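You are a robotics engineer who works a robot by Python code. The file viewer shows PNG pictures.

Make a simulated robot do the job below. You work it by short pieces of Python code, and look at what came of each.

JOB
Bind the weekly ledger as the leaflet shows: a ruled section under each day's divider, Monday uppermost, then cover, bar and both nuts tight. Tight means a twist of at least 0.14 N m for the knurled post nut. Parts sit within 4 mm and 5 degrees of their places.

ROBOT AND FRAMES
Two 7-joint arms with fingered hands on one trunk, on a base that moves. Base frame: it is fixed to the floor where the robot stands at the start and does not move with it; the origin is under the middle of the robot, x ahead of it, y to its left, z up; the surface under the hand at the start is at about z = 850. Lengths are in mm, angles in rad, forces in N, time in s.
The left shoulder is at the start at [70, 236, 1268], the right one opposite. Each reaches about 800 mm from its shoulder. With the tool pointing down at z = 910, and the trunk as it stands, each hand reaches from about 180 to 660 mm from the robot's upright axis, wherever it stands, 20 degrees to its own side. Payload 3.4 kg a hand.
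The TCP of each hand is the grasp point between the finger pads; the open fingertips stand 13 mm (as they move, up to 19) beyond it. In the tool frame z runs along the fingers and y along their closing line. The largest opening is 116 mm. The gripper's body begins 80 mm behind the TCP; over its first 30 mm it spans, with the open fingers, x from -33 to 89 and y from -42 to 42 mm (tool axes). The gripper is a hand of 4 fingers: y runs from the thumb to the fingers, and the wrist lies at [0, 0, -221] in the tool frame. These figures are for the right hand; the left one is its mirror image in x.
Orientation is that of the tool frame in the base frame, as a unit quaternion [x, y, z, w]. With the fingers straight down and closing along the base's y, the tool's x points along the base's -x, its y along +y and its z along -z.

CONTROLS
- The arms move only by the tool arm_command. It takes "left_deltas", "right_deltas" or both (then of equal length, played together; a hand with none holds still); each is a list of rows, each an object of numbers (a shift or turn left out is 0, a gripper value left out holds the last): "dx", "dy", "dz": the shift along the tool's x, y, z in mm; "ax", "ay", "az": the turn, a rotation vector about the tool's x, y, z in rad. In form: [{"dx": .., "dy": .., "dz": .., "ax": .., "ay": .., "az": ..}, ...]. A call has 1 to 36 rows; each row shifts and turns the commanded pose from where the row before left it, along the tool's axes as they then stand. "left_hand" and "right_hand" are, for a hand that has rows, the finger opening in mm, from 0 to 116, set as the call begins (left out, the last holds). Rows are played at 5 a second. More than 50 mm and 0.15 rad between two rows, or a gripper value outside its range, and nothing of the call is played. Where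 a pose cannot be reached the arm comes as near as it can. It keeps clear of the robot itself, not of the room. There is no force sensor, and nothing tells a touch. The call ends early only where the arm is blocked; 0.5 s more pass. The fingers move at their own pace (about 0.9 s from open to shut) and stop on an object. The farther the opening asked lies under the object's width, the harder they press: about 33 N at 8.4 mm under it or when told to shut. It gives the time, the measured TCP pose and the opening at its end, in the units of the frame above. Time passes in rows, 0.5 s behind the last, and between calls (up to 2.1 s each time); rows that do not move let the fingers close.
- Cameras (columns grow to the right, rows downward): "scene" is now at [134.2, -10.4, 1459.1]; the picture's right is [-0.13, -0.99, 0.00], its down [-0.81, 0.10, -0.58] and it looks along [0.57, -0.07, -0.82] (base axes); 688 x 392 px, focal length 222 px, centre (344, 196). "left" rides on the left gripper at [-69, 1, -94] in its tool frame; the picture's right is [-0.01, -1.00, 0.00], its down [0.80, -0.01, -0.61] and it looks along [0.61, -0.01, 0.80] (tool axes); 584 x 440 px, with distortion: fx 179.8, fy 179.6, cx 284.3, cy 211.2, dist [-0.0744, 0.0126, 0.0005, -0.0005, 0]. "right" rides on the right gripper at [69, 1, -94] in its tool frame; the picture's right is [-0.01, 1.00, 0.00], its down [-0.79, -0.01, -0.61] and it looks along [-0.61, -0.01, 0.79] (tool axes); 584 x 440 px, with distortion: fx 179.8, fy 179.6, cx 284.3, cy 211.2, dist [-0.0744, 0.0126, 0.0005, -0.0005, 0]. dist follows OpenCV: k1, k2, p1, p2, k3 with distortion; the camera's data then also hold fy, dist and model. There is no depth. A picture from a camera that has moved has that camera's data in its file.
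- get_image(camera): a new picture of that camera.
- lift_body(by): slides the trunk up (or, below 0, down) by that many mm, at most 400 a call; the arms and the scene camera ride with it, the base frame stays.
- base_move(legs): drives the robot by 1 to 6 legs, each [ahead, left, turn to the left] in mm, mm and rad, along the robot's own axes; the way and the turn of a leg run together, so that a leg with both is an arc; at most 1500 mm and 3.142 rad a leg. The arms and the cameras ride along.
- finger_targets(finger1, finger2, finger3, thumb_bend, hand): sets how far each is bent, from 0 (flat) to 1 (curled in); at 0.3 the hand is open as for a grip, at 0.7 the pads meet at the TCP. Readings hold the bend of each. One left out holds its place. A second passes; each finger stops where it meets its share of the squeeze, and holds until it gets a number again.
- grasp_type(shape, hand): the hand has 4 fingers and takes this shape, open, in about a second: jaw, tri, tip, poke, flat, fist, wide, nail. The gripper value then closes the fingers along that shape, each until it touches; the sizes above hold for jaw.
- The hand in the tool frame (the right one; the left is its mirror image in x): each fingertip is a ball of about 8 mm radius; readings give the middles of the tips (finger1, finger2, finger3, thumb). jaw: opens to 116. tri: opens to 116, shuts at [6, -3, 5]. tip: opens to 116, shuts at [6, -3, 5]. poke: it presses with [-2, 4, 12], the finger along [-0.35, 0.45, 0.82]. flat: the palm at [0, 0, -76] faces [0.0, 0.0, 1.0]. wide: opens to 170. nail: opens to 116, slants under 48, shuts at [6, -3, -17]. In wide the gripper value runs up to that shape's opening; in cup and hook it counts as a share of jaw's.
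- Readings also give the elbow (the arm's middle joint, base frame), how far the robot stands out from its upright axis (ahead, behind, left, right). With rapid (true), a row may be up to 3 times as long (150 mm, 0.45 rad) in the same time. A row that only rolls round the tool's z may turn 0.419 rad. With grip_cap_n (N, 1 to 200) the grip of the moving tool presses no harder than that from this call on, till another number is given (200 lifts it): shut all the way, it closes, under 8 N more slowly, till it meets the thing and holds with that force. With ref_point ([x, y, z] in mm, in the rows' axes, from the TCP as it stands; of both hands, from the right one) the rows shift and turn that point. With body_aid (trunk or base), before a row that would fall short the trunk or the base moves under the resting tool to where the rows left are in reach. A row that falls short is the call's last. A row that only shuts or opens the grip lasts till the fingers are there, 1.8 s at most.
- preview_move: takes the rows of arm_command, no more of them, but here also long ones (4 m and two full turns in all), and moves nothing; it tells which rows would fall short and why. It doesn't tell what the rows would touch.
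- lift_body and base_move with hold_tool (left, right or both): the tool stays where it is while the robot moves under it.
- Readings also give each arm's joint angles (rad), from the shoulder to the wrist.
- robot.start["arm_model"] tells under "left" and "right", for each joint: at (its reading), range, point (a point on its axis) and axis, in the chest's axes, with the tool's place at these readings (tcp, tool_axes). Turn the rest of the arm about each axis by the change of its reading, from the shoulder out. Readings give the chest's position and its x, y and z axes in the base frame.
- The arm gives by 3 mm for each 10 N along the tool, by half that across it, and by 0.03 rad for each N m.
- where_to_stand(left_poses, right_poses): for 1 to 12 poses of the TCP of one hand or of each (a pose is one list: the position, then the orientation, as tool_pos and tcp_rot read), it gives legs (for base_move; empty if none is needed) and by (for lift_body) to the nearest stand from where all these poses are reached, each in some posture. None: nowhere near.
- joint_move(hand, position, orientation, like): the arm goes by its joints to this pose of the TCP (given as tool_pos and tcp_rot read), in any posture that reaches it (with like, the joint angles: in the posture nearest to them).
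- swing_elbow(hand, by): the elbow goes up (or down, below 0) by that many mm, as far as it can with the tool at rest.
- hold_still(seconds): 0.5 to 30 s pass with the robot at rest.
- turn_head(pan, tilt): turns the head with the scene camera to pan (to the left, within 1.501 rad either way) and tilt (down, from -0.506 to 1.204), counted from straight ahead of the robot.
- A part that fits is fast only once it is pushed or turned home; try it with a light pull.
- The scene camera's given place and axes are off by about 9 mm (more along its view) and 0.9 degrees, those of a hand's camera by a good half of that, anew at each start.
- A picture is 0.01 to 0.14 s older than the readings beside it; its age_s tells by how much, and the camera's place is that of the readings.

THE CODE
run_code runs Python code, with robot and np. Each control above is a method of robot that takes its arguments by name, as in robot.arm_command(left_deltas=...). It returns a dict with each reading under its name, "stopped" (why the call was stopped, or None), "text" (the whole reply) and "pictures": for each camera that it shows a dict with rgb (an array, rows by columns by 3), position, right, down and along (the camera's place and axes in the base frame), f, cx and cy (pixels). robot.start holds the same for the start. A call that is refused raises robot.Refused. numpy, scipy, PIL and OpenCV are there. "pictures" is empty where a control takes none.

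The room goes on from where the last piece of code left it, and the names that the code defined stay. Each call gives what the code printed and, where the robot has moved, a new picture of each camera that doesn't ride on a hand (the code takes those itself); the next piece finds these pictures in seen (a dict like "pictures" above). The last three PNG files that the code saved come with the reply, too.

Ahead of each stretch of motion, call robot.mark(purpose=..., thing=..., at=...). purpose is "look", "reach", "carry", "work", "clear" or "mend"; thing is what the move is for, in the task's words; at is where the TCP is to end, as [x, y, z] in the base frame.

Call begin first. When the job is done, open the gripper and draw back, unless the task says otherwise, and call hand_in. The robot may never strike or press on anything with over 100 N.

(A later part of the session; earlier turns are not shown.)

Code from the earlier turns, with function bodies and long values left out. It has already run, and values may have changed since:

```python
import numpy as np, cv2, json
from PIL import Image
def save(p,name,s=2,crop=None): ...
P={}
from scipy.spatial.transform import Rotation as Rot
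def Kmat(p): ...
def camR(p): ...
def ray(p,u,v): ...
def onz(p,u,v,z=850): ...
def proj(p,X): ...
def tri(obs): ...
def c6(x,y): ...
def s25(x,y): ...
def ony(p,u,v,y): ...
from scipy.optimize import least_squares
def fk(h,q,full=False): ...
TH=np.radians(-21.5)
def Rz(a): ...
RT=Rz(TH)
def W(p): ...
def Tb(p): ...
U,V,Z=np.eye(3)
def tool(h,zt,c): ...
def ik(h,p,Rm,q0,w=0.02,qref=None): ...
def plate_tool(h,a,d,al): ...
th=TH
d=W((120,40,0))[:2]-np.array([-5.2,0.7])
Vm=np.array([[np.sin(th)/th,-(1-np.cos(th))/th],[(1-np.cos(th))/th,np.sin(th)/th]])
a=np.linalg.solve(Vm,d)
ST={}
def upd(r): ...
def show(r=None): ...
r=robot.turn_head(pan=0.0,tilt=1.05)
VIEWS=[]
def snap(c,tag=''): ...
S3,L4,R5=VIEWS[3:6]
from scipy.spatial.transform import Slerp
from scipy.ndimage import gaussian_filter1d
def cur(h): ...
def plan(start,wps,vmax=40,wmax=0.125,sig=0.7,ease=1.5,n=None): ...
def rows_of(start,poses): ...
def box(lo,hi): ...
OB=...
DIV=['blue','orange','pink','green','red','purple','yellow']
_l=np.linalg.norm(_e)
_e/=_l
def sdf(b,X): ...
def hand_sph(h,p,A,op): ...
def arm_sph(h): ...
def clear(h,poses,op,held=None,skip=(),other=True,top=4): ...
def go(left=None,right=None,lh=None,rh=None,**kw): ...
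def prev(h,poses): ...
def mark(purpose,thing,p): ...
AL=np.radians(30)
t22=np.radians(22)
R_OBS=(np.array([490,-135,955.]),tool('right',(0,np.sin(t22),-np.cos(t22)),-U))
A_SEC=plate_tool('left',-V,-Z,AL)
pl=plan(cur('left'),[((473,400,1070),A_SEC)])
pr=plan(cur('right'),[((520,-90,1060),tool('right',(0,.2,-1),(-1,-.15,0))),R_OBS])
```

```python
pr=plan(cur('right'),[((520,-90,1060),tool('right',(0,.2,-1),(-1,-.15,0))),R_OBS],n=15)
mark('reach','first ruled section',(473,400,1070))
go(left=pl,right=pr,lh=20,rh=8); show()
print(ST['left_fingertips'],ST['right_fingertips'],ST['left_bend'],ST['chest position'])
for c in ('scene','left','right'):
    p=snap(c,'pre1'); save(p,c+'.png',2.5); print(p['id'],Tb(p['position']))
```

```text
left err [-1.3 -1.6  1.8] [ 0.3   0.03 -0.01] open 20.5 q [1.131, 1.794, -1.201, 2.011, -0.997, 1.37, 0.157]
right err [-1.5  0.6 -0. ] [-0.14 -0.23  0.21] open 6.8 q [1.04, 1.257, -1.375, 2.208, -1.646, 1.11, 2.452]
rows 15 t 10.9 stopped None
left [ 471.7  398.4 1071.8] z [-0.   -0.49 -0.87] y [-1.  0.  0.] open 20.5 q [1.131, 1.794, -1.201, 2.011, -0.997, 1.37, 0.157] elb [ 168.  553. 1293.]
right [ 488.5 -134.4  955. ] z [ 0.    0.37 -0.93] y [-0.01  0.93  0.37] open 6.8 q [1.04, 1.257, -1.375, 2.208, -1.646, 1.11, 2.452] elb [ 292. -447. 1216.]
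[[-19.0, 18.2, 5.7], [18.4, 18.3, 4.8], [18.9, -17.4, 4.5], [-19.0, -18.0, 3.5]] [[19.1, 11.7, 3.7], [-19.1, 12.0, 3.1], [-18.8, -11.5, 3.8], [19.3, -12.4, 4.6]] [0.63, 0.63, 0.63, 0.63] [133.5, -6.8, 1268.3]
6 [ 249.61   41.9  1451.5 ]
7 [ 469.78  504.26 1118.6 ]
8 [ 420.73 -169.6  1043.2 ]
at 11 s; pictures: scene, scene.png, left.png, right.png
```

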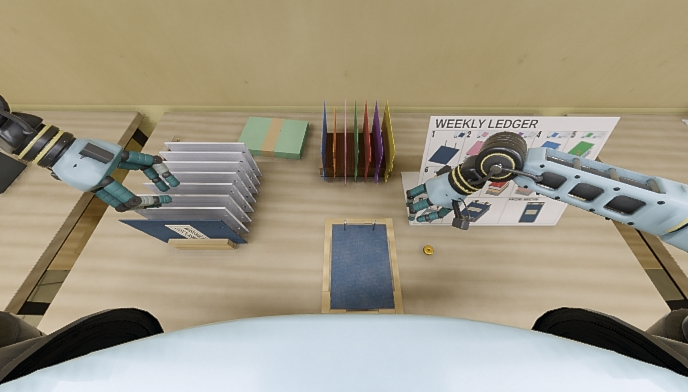

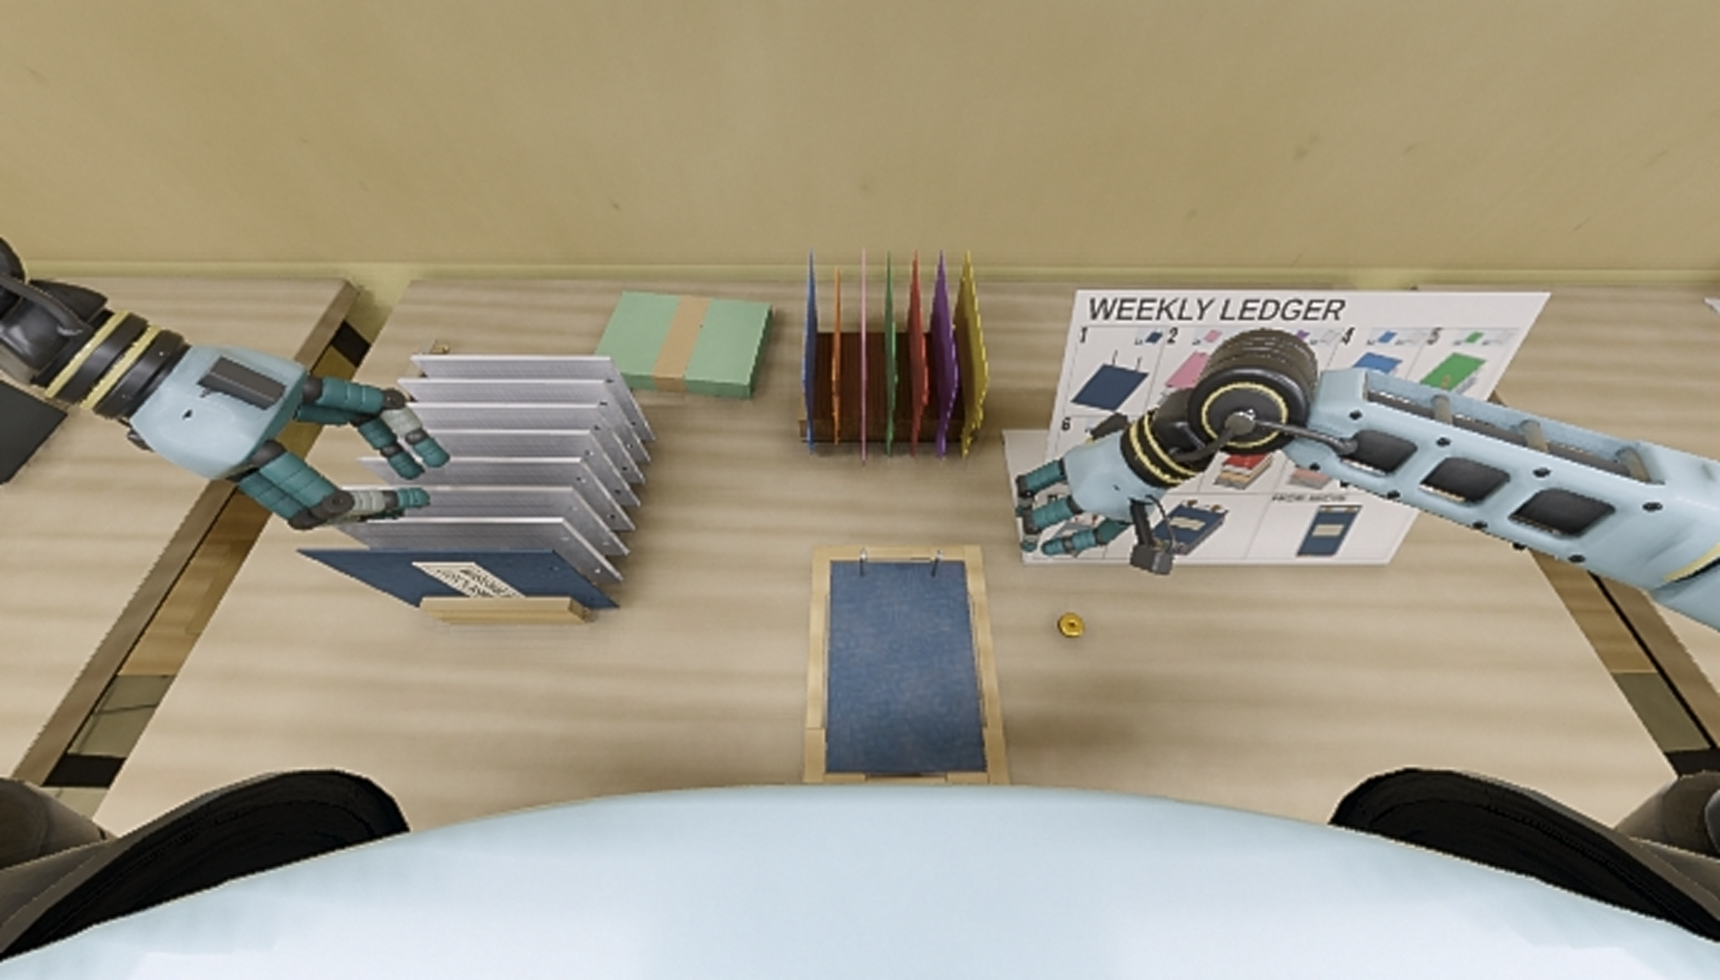

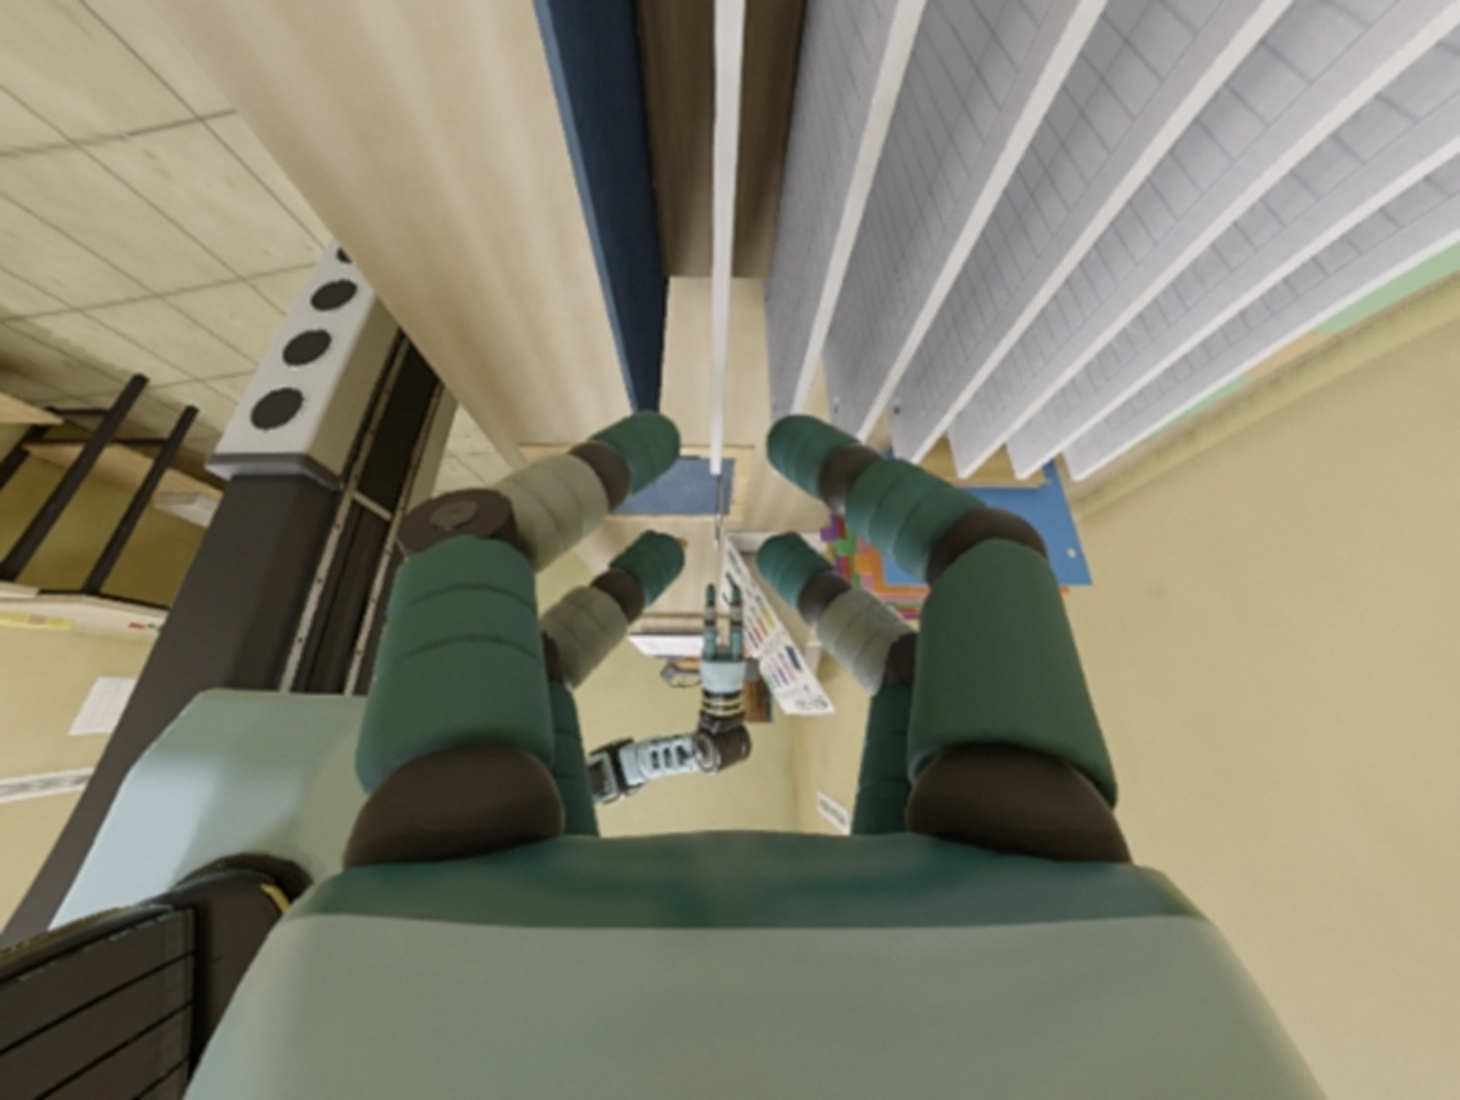

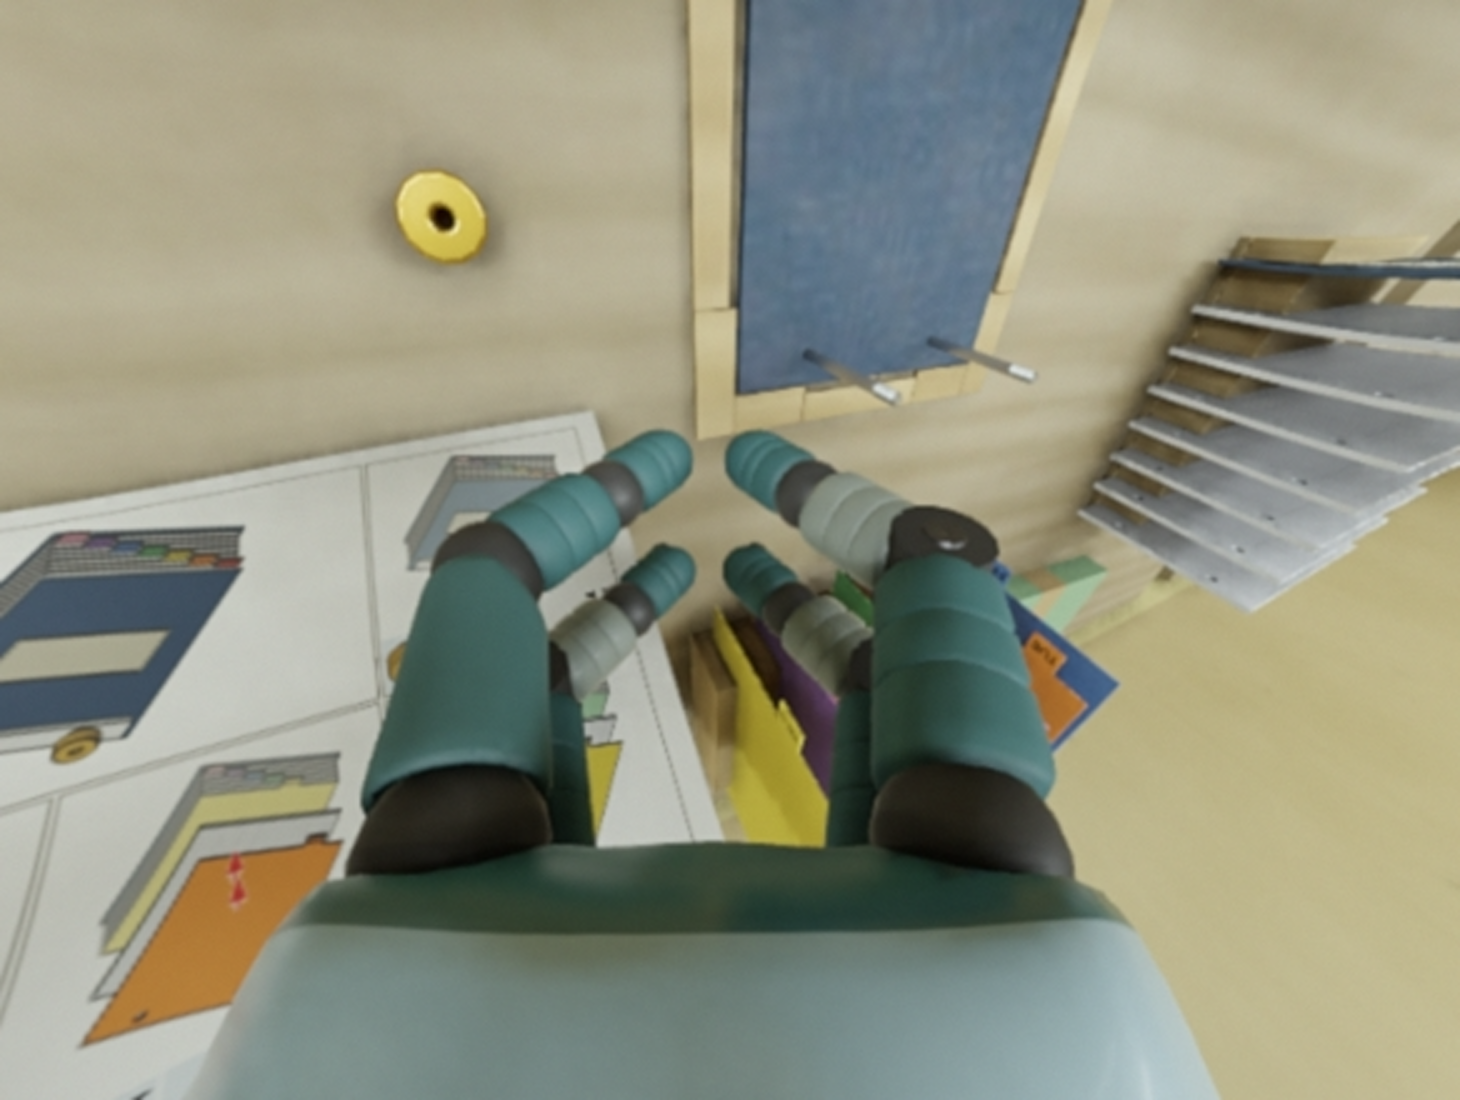

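```python
S6,L7,R8=VIEWS[6:9]
def avg(c,n=6,tag=''):
    p=snap(c,tag); acc=p['rgb'].astype(float)
    for i in range(n-1): acc+=robot.get_image(camera=c)['pictures'][c]['rgb']
    p['rgb']=(acc/n).round().astype(np.uint8); p['f32']=(acc/n).astype(np.float32); return p
a=robot.get_image(camera='right')['pictures']['right']; print(a['position'],R8['position'],np.abs(a['rgb'].astype(int)-R8['rgb']).mean())
R9=avg('right',8,'posts')
def grid(p,name,crop,s,pts=(),step=10,gain=1):
    im=p['rgb'][crop[1]:crop[3],crop[0]:crop[2]].astype(np.float32)*gain
    im=cv2.resize(im,None,fx=s,fy=s,interpolation=cv2.INTER_CUBIC).clip(0,255).astype(np.uint8).copy()
    f=lambda u,v:(int(round((u-crop[0]+.5)*s-.5)),int(round((v-crop[1]+.5)*s-.5)))
    if step:
        for u in range((crop[0]//step+1)*step,crop[2],step):
            x=f(u,0)[0];cv2.line(im,(x,0),(x,8),(255,0,0),1);cv2.putText(im,str(u),(x-12,20),0,.4,(255,0,0),1)
        for v in range((crop[1]//step+1)*step,crop[3],step):
            y=f(0,v)[1];cv2.line(im,(0,y),(8,y),(255,0,0),1);cv2.putText(im,str(v),(10,y+4),0,.4,(255,0,0),1)
    for i,q in enumerate(pts):
        for u,v in np.atleast_2d(q):
            cv2.drawMarker(im,f(u,v),[(255,0,0),(0,255,0),(0,80,255),(255,0,255)][i%4],cv2.MARKER_CROSS,7 if len(np.atleast_2d(q))<30 else 2,1)
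    if name: Image.fromarray(im).save(name)
    return im
grid(R9,'a.png',(270,105,430,185),10)
grid(L7,'b.png',(220,150,450,260),7)
grid(S6,'c.png',(310,205,410,320),10)
```

```text
[ 329.3 -312.  1043.2] [ 329.3 -312.  1043.2] 14.905947748028227
at 11 s; pictures: a.png, b.png, c.png
```

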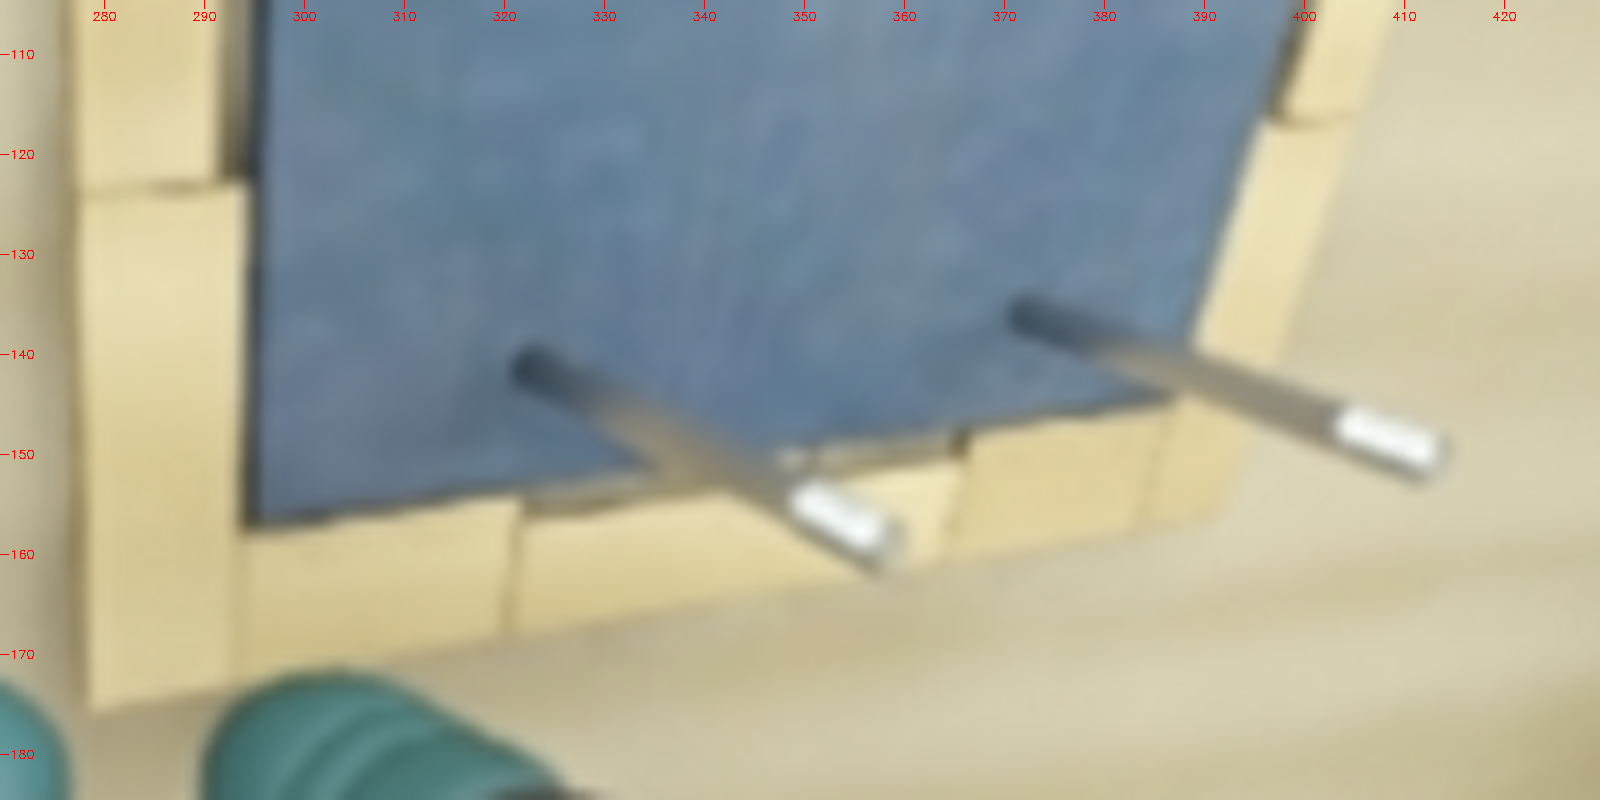

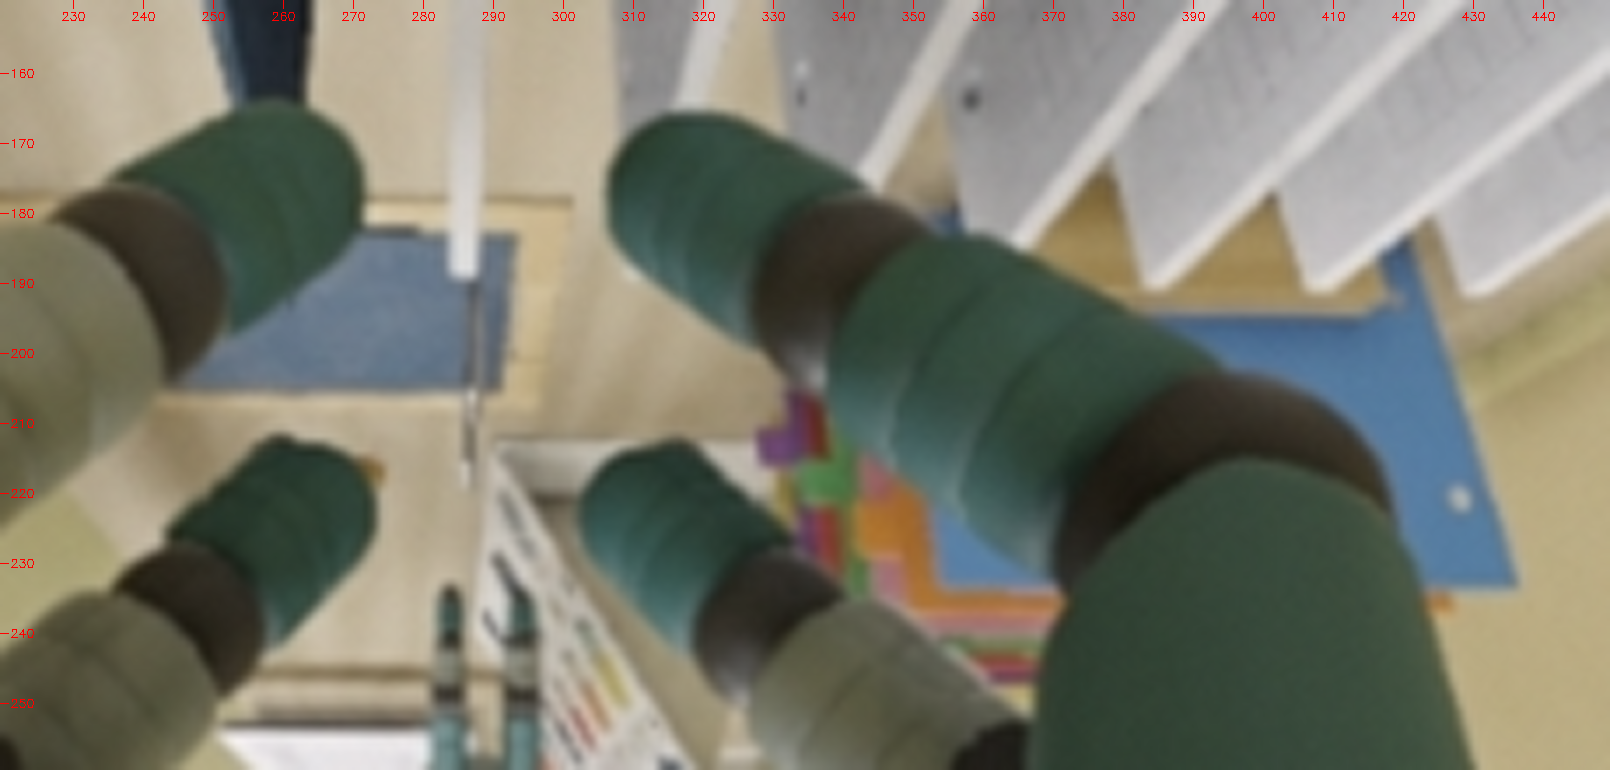

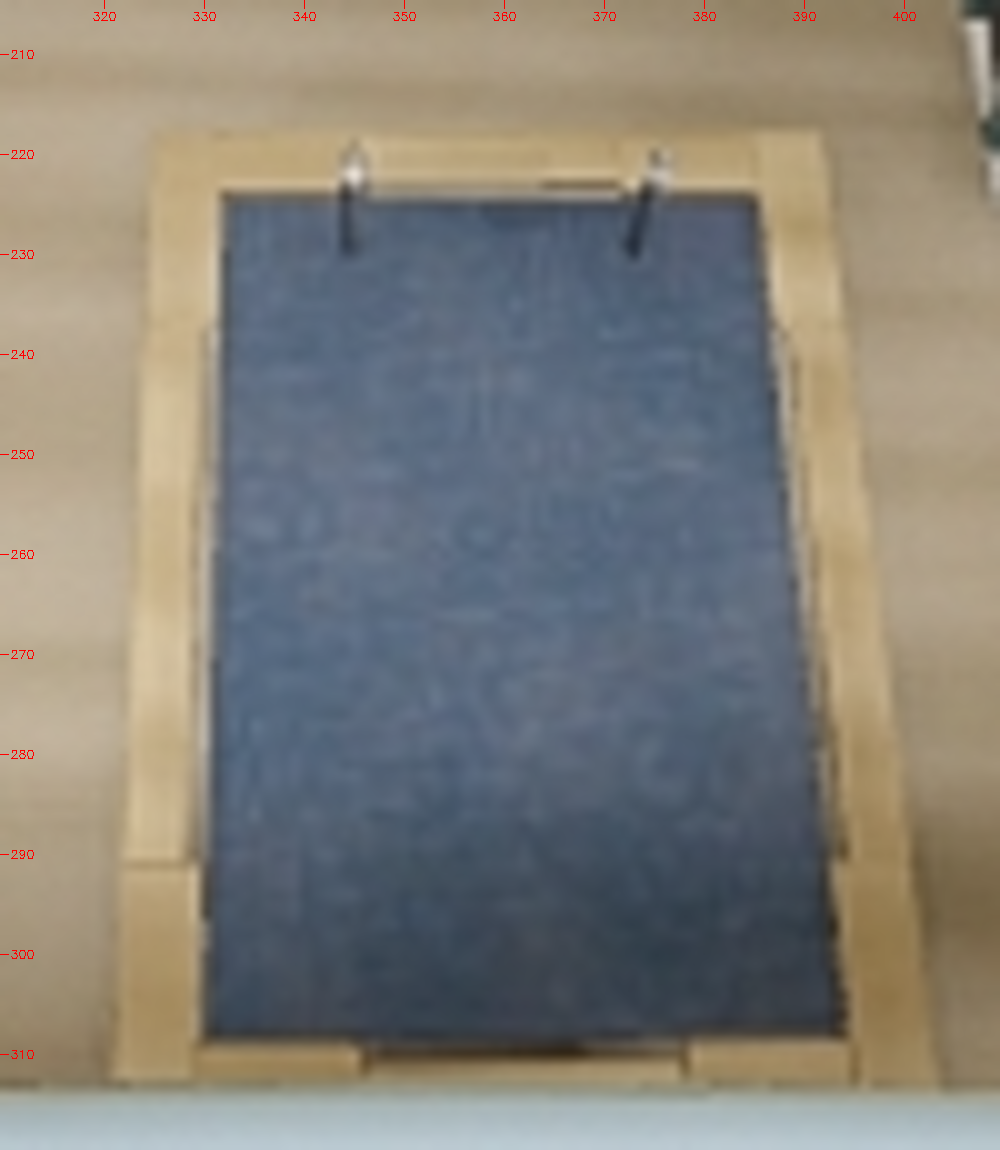

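```python
S10=avg('scene',8,'pre1')
grid(S10,'a.png',(110,90,410,260),6)
grid(L4,'b.png',(20,50,460,280),4,step=20)
grid(R9,'c.png',(390,80,584,310),7)
```

```text
at 11 s; pictures: a.png, b.png, c.png
```

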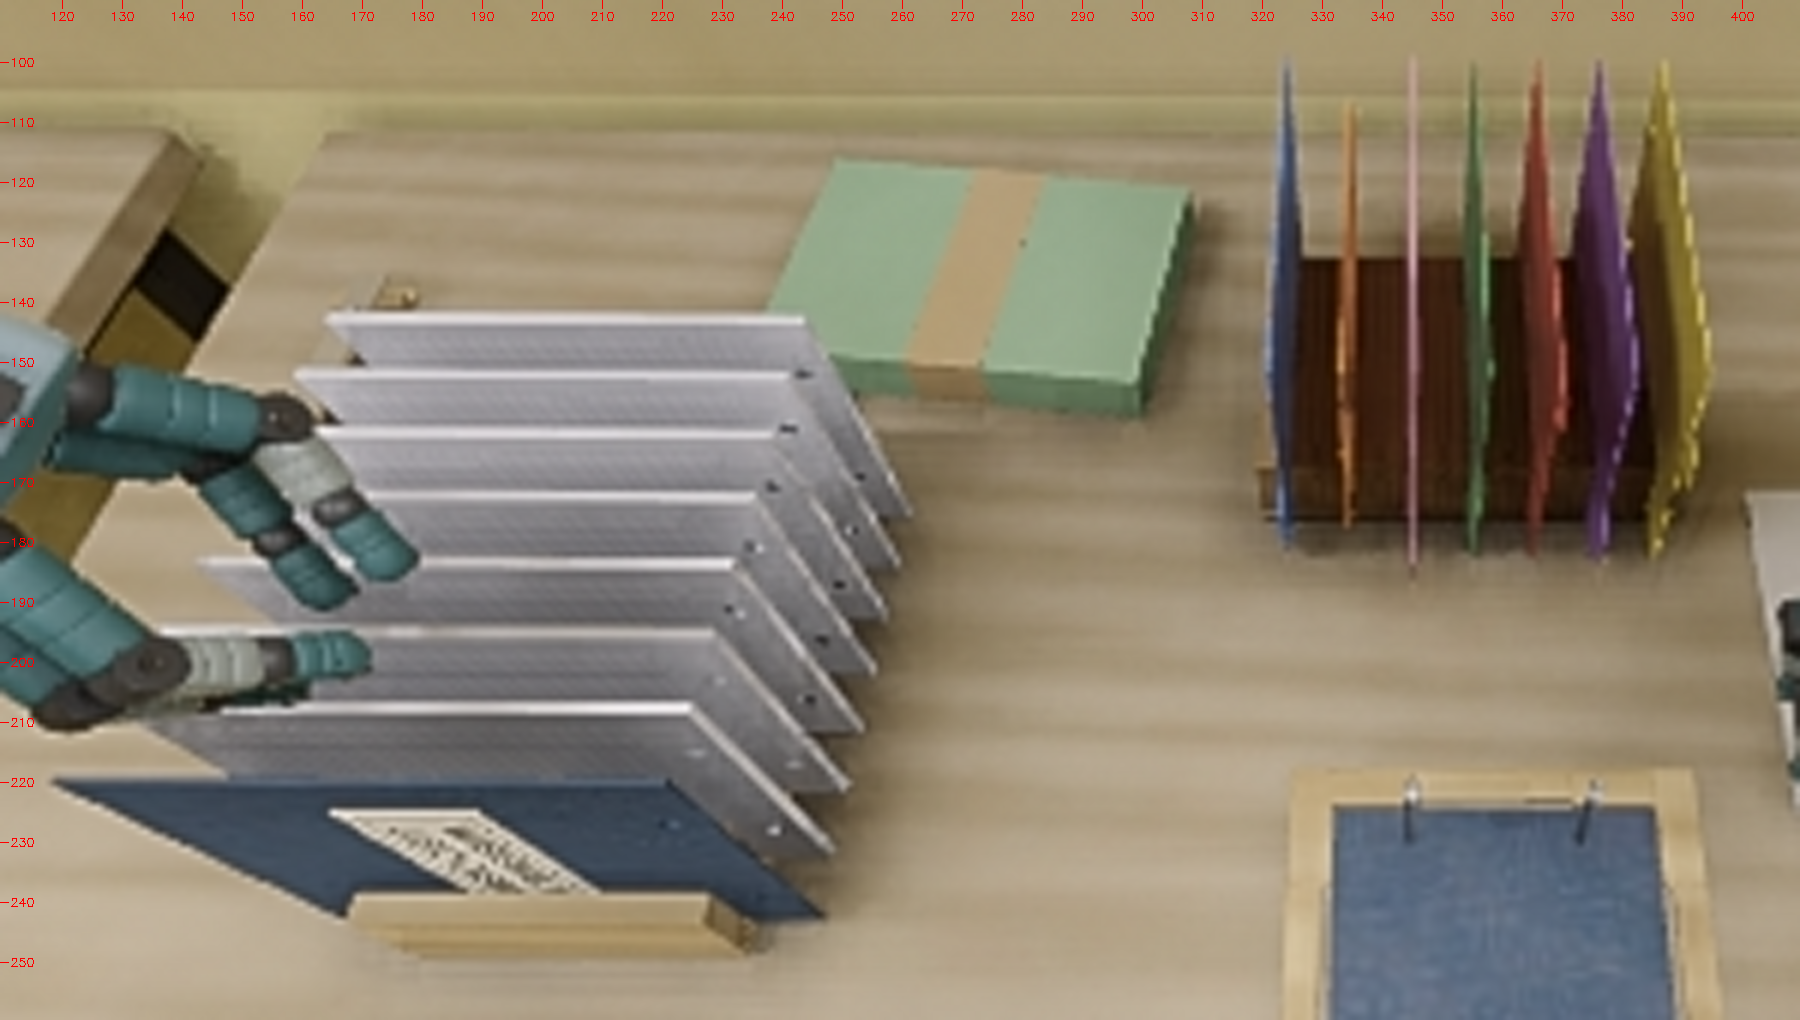

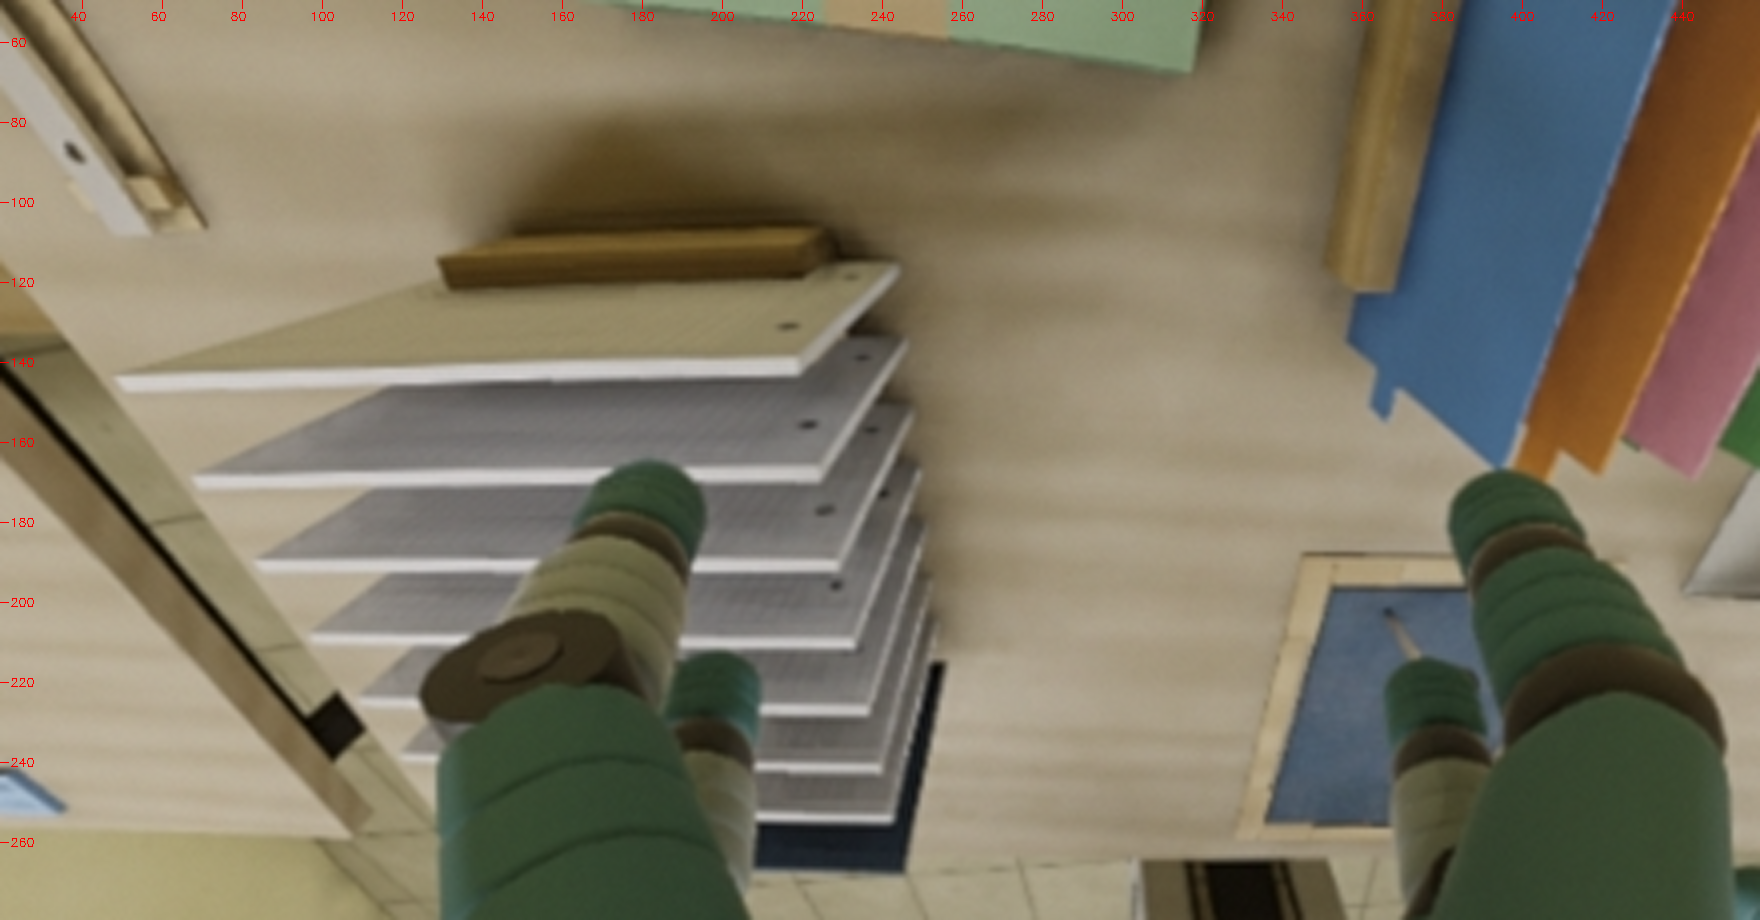

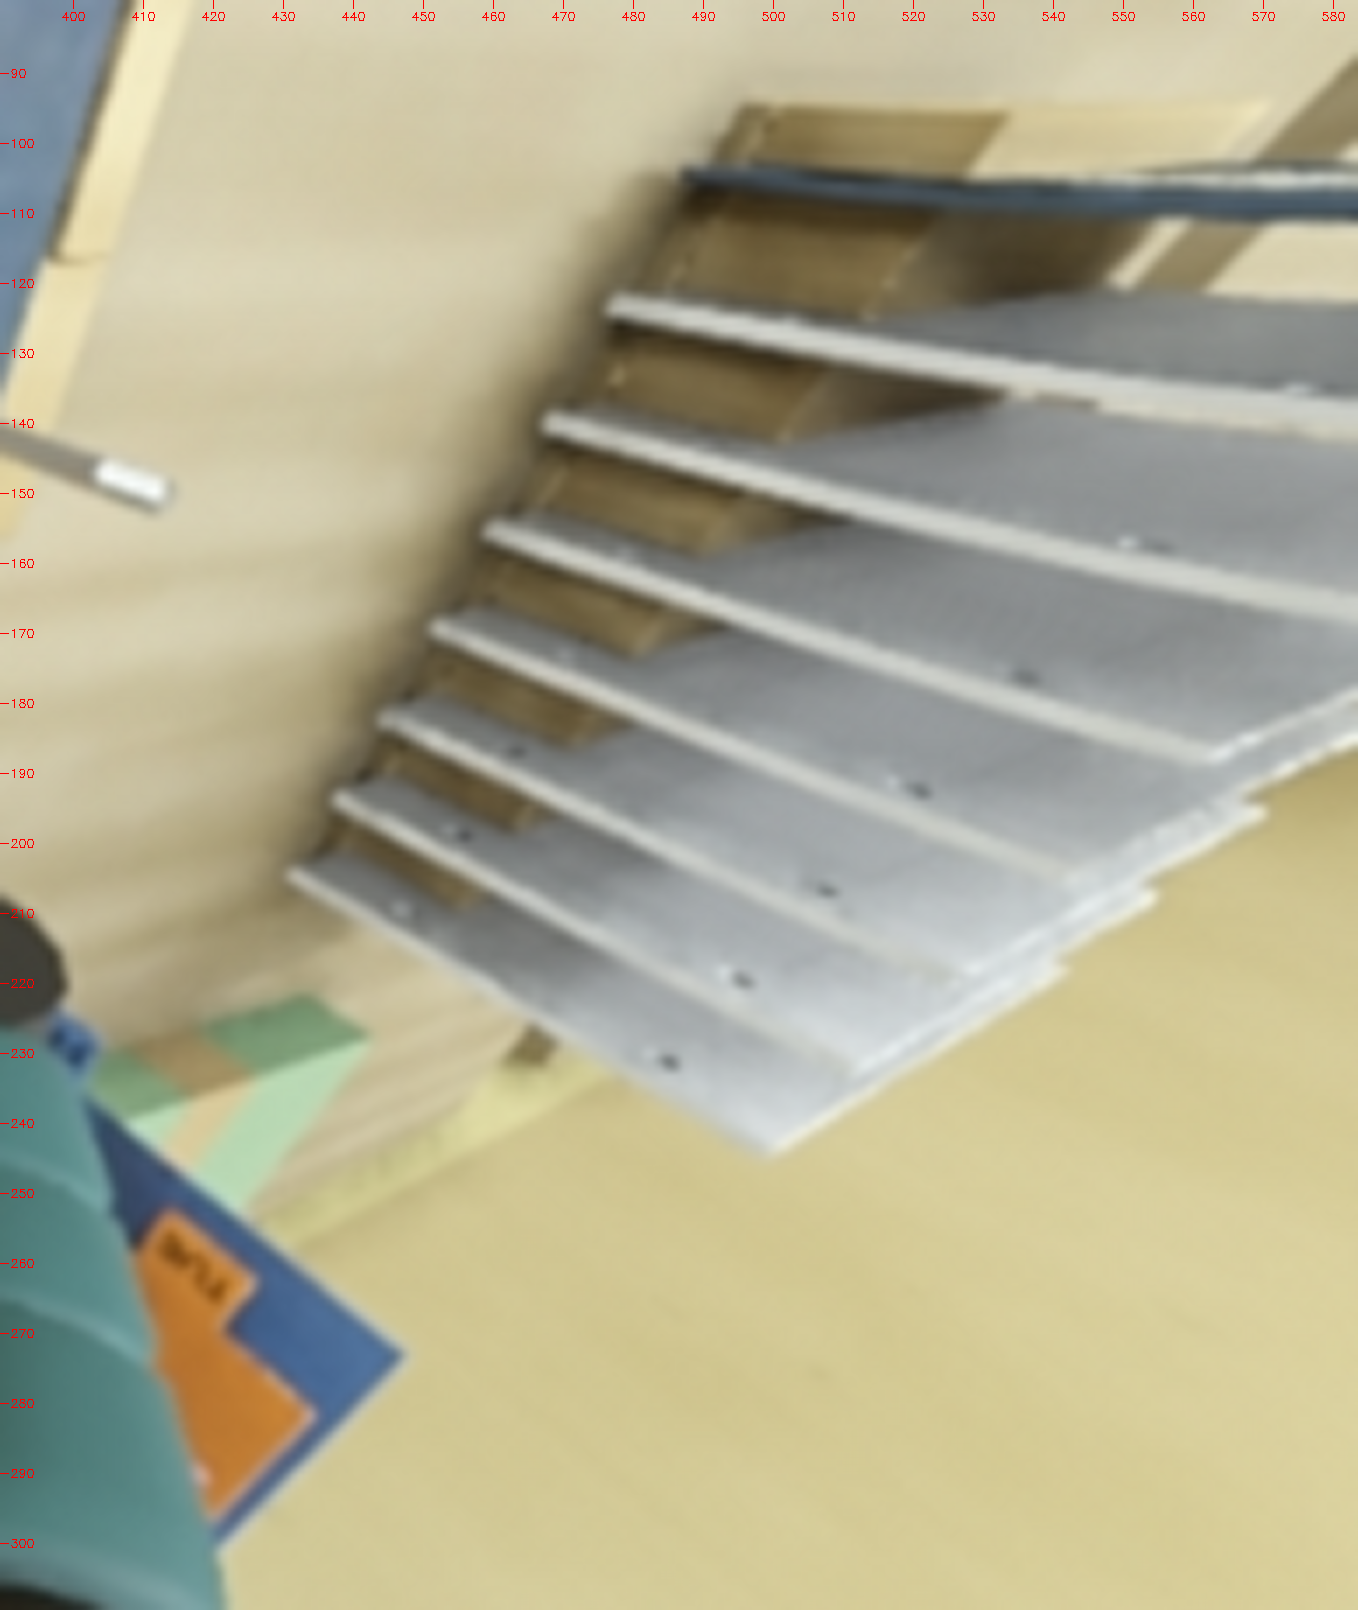

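```python
from scipy.ndimage import map_coordinates
def zp(crop,s): return lambda x,y:(crop[0]+(x+.5)/s-.5,crop[1]+(y+.5)/s-.5)
OBS=[]
def add(vid,f,**pts):
    for k,q in pts.items(): OBS.append((vid,k,np.array(f(*q[:2])),q[2] if len(q)>2 else 0.4))
add(9,zp((270,105),10),B=(258,525),A=(1178,400),PRb=(532,368),PLb=(1028,316),PR=(882,545),PL=(1432,458),F2=(90,712),F1=(1220,517,.7))
add(10,zp((310,205),10),A=(222,196),B=(756,196),C=(848,1038),D=(203,1038),F1=(153,130),F2=(822,130),PLb=(348,248),PRb=(633,250),PL=(354,153),PR=(659,155))
add(5,zp((185,25),8),B=(583,230),A=(1268,548),F2=(453,305),F1=(1292,690),PR=(786,160,.6),PL=(1232,388,.6),PRb=(790,218,.6),PLb=(1155,403,.6),blue_nt=(1210,1495),or_nt=(1062,1443),pink_nt=(897,1385),green_nt=(724,1330,.7),yel_nt=(132,1140,.7),blue_nb=(1079,1160),leaf_bl=(232,58))
add(7,zp((220,150),7),A=(516,234),B=(503,390),F1=(572,200),s1t=(463,278),s4t=(1155,290),s5t=(1315,293),s6t=(1475,296),blue_ft=(1518,587),blue_h=(1460,498),leaf_bl=(492,440,.8))
add(10,zp((110,90),6),s7t=(804,318),s6t=(789,374),s5t=(773,432),s4t=(755,496),s3t=(735,563),s2t=(714,632),s1t=(692,708),ct=(667,781),cl=(50,780),s7l=(326,317),s6l=(296,373),s3l=(197,563),
    s7b=(912,514),s6b=(900,566),s5b=(888,618),s4b=(876,671),s3b=(864,728),s2b=(850,789),s1b=(834,851),cb=(828,917),bun1=(1138,381),bun2=(1190,190),blue_ft=(1287,54,.8),yel_ft=(1663,57,.8),pur_ft=(1599,58,.8),pink_ft=(1413,53,.8),s7h=(803,373),s6h=(788,428),s5h=(772,487))
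add(4,zp((20,50),4),s7t=(799,365),s6t=(821,473),s5t=(838,566),s4t=(855,643),s3t=(868,710),s2t=(880,768),s1t=(893,819),ct=(904,871),s7l=(119,382),s6l=(195,482),s3l=(361,702),s7b=(898,267),s6b=(906,342),s5b=(913,410),cb=(945,663),A=(1334,587),D=(1264,822),F1=(1303,555),PLb=(1388,611),bun1=(1192,72),blue_nb=(1346,340),or_nt=(1601,474),pink_nt=(1693,477),leaf_bl=(1685,593),s7h=(788,326),s6h=(807,425),s5h=(825,510))
add(4,zp((340,90),7),green_nt=(884,565),pur_nt=(1197,576),yel_nt=(1355,582))
add(9,zp((390,80),7),cb=(682,175),s1b=(608,306),s2b=(544,423),s3b=(485,530),s4b=(431,627),s5b=(381,717),s6b=(333,797),s7b=(288,874),s7t=(773,1155),s6t=(855,1071,.8),s5t=(962,975,1),s3t=(1213,757,.8),blue_nt=(406,1355),or_nt=(316,1413),s7h=(666,1060),s6h=(738,979),s5h=(822,889))
add(9,s25,N=(442,216),leaf_bl=(593,411,.6))
add(10,s25,N=(1071,625),leaf_bl=(1024,563,.6))
add(5,s25,ct=(1405,356,1.),s1b=(1120,341,.6),s2b=(1090,377,.6),s3b=(1062,410,.6),s4b=(1036,441,.6),cb=(1152,300,.6),blue_ft=(713,708,.8),pur_ft=(523,666,.8),pink_ft=(643,692,.8))
def img(p): return p['f32'] if 'f32' in p else p['rgb'].astype(np.float32)
def samp(im,uv):
    uv=np.asarray(uv); return np.stack([map_coordinates(im[...,c],[uv[...,1],uv[...,0]],order=3 if 0 else 1,mode='nearest') for c in range(3)],-1)
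def toolpose(p,h):
    st=p['st']; return np.array(st[h+'_tool_pos']),Rot.from_quat(st[h+'_tcp_rot']).as_matrix()
TIPE=[]; vis=[]
for vid,cs in {4:[(183.5,177),(395,179.5)],7:[(259,176.5),(319,178),(262.5,223),(313,223.5)],5:[(180,186),(385.5,184.5)],9:[(264,184),(302.5,184.3),(267.3,228),(299.6,228.3)]}.items():
    p=VIEWS[vid];h=p['cam'];op=p['st'][h+'_opening'];tp,tR=toolpose(p,h);pp=[]
    for c in cs:
        c=np.array(c); inner=1 if c[0]<284 else -1; near=c[1]<200
        x=(19 if near else -19)*(1 if h=='right' else -1); y=(op/2+8)*(-inner if h=='right' else inner)
        for ang in np.radians(np.linspace(0 if op>100 else -25,100 if op>100 else 60,6)):
            dvec=np.array([inner*np.cos(ang),-np.sin(ang)]); rr=np.arange(8,17,.1)
            pr_=samp(img(p),c+rr[:,None]*dvec); g=np.linalg.norm(gaussian_filter1d(pr_,6,axis=0,order=1),axis=1)
            e=c+rr[g.argmax()]*dvec; pp.append(e); TIPE.append((vid,e,np.array([x,y,5 if op>100 else 4.3])))
    vis.append(grid(p,None,(160,155,420,245),4,[np.array(pp)],step=0))
Image.fromarray(np.vstack(vis)).save('a.png')
def corr(p,m,n=None):
    q=dict(p);Rm=camR(p);t=np.array(p['position'],float)
    t=t+Rm@m[:3];Rm=Rm@Rot.from_rotvec(m[3:]/1000).as_matrix()
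    if n is not None: t=t+n[:3];Rm=Rot.from_rotvec(n[3:]/1000).as_matrix()@Rm
    q['position']=t;q['right'],q['down'],q['along']=Rm.T;return q
CAMS=['scene','left','right']
def BA(OBS,extra=None):
    vids=sorted({o[0] for o in OBS}); names=[k for k in dict.fromkeys(o[1] for o in OBS) if sum(o[1]==k for o in OBS)>1]
    ob=[o for o in OBS if o[1] in names]
    X0=[tri([(VIEWS[o[0]],*o[2]) for o in ob if o[1]==k])[0] for k in names]
    def un(x): return dict(zip(CAMS,x[:18].reshape(3,6))),dict(zip(vids,x[18:18+6*len(vids)].reshape(-1,6))),x[18+6*len(vids)],dict(zip(names,x[19+6*len(vids):].reshape(-1,3)))
    G={v:[o for o in ob if o[0]==v] for v in vids}
    TD={v:(np.array([camR(VIEWS[v]).T@ray(VIEWS[v],*e)[1] for w,e,c in TIPE if w==v]),np.array([c for w,e,c in TIPE if w==v])) for v in {t[0] for t in TIPE}}
    def f(x):
        m,n,r,X=un(x);out=[]
        for v in vids:
            q=corr(VIEWS[v],m[VIEWS[v]['cam']],n[v])
            out.append(((proj(q,[X[o[1]] for o in G[v]])-[o[2] for o in G[v]])/np.array([o[3] for o in G[v]])[:,None]).ravel())
        for v,(D,C) in TD.items():
            p=VIEWS[v];q=corr(p,m[p['cam']]);tp,tR=toolpose(p,p['cam']);Cw=C@tR.T+tp-q['position'];Dw=D@camR(q).T
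            out.append((np.linalg.norm(np.cross(Cw,Dw),axis=1)-r)/0.9)
        for c in CAMS: out.append(m[c]/(np.array([6,6,9,11,11,11]) if c=='scene' else np.array([3.5,3.5,5,6,6,6])))
        for v in vids: out.append(n[v]/np.array([.7,.7,.7,2,2,2]))
        out.append([(r-8)/.3])
        if extra: out.append(extra({k:Tb(v) for k,v in X.items()}))
        return np.concatenate(out)
    s=least_squares(f,np.r_[np.zeros(18+6*len(vids)),8,np.ravel(X0)],loss='soft_l1',f_scale=1.5)
    m,n,r,X=un(s.x)
    for v in vids:
        q=corr(VIEWS[v],m[VIEWS[v]['cam']],n[v]);e=proj(q,[X[o[1]] for o in G[v]])-[o[2] for o in G[v]]
        print(v,VIEWS[v]['cam'],'rms',e.std().round(2),'n',n[v].round(1),[(o[1],ee.round(1)) for o,ee in zip(G[v],e) if np.abs(ee).max()>1])
    print(m,r); return m,n,{k:Tb(v) for k,v in X.items()}
def ex1(X): return np.array([X[k][2]-X['A'][2] for k in('B','C','D','PLb','PRb')]+[X['PL'][2]-X['PR'][2],*(X['PL']-X['PLb'])[:2],*(X['PR']-X['PRb'])[:2]])/0.3
MC,NV,XL=BA(OBS,ex1)
for k,v in XL.items(): print(k,v.round(1))
```

```text
Traceback (most recent call last):
  File "code12", line 69, in <module>
    MC,NV,XL=BA(OBS,ex1)
             ~~^^^^^^^^^
  File "code12", line 62, in BA
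    s=least_squares(f,np.r_[np.zeros(18+6*len(vids)),8,np.ravel(X0)],loss='soft_l1',f_scale=1.5)
  File "code12", line 60, in f
    if extra: out.append(extra({k:Tb(v) for k,v in X.items()}))
                         ~~~~~^^^^^^^^^^^^^^^^^^^^^^^^^^^^^^^^
  File "code12", line 68, in ex1
    def ex1(X): return np.array([X[k][2]-X['A'][2] for k in('B','C','D','PLb','PRb')]+[X['PL'][2]-X['PR'][2],*(X['PL']-X['PLb'])[:2],*(X['PR']-X['PRb'])[:2]])/0.3
                                 ~^^^
KeyError: 'C'
at 11 s; pictures: a.png
```

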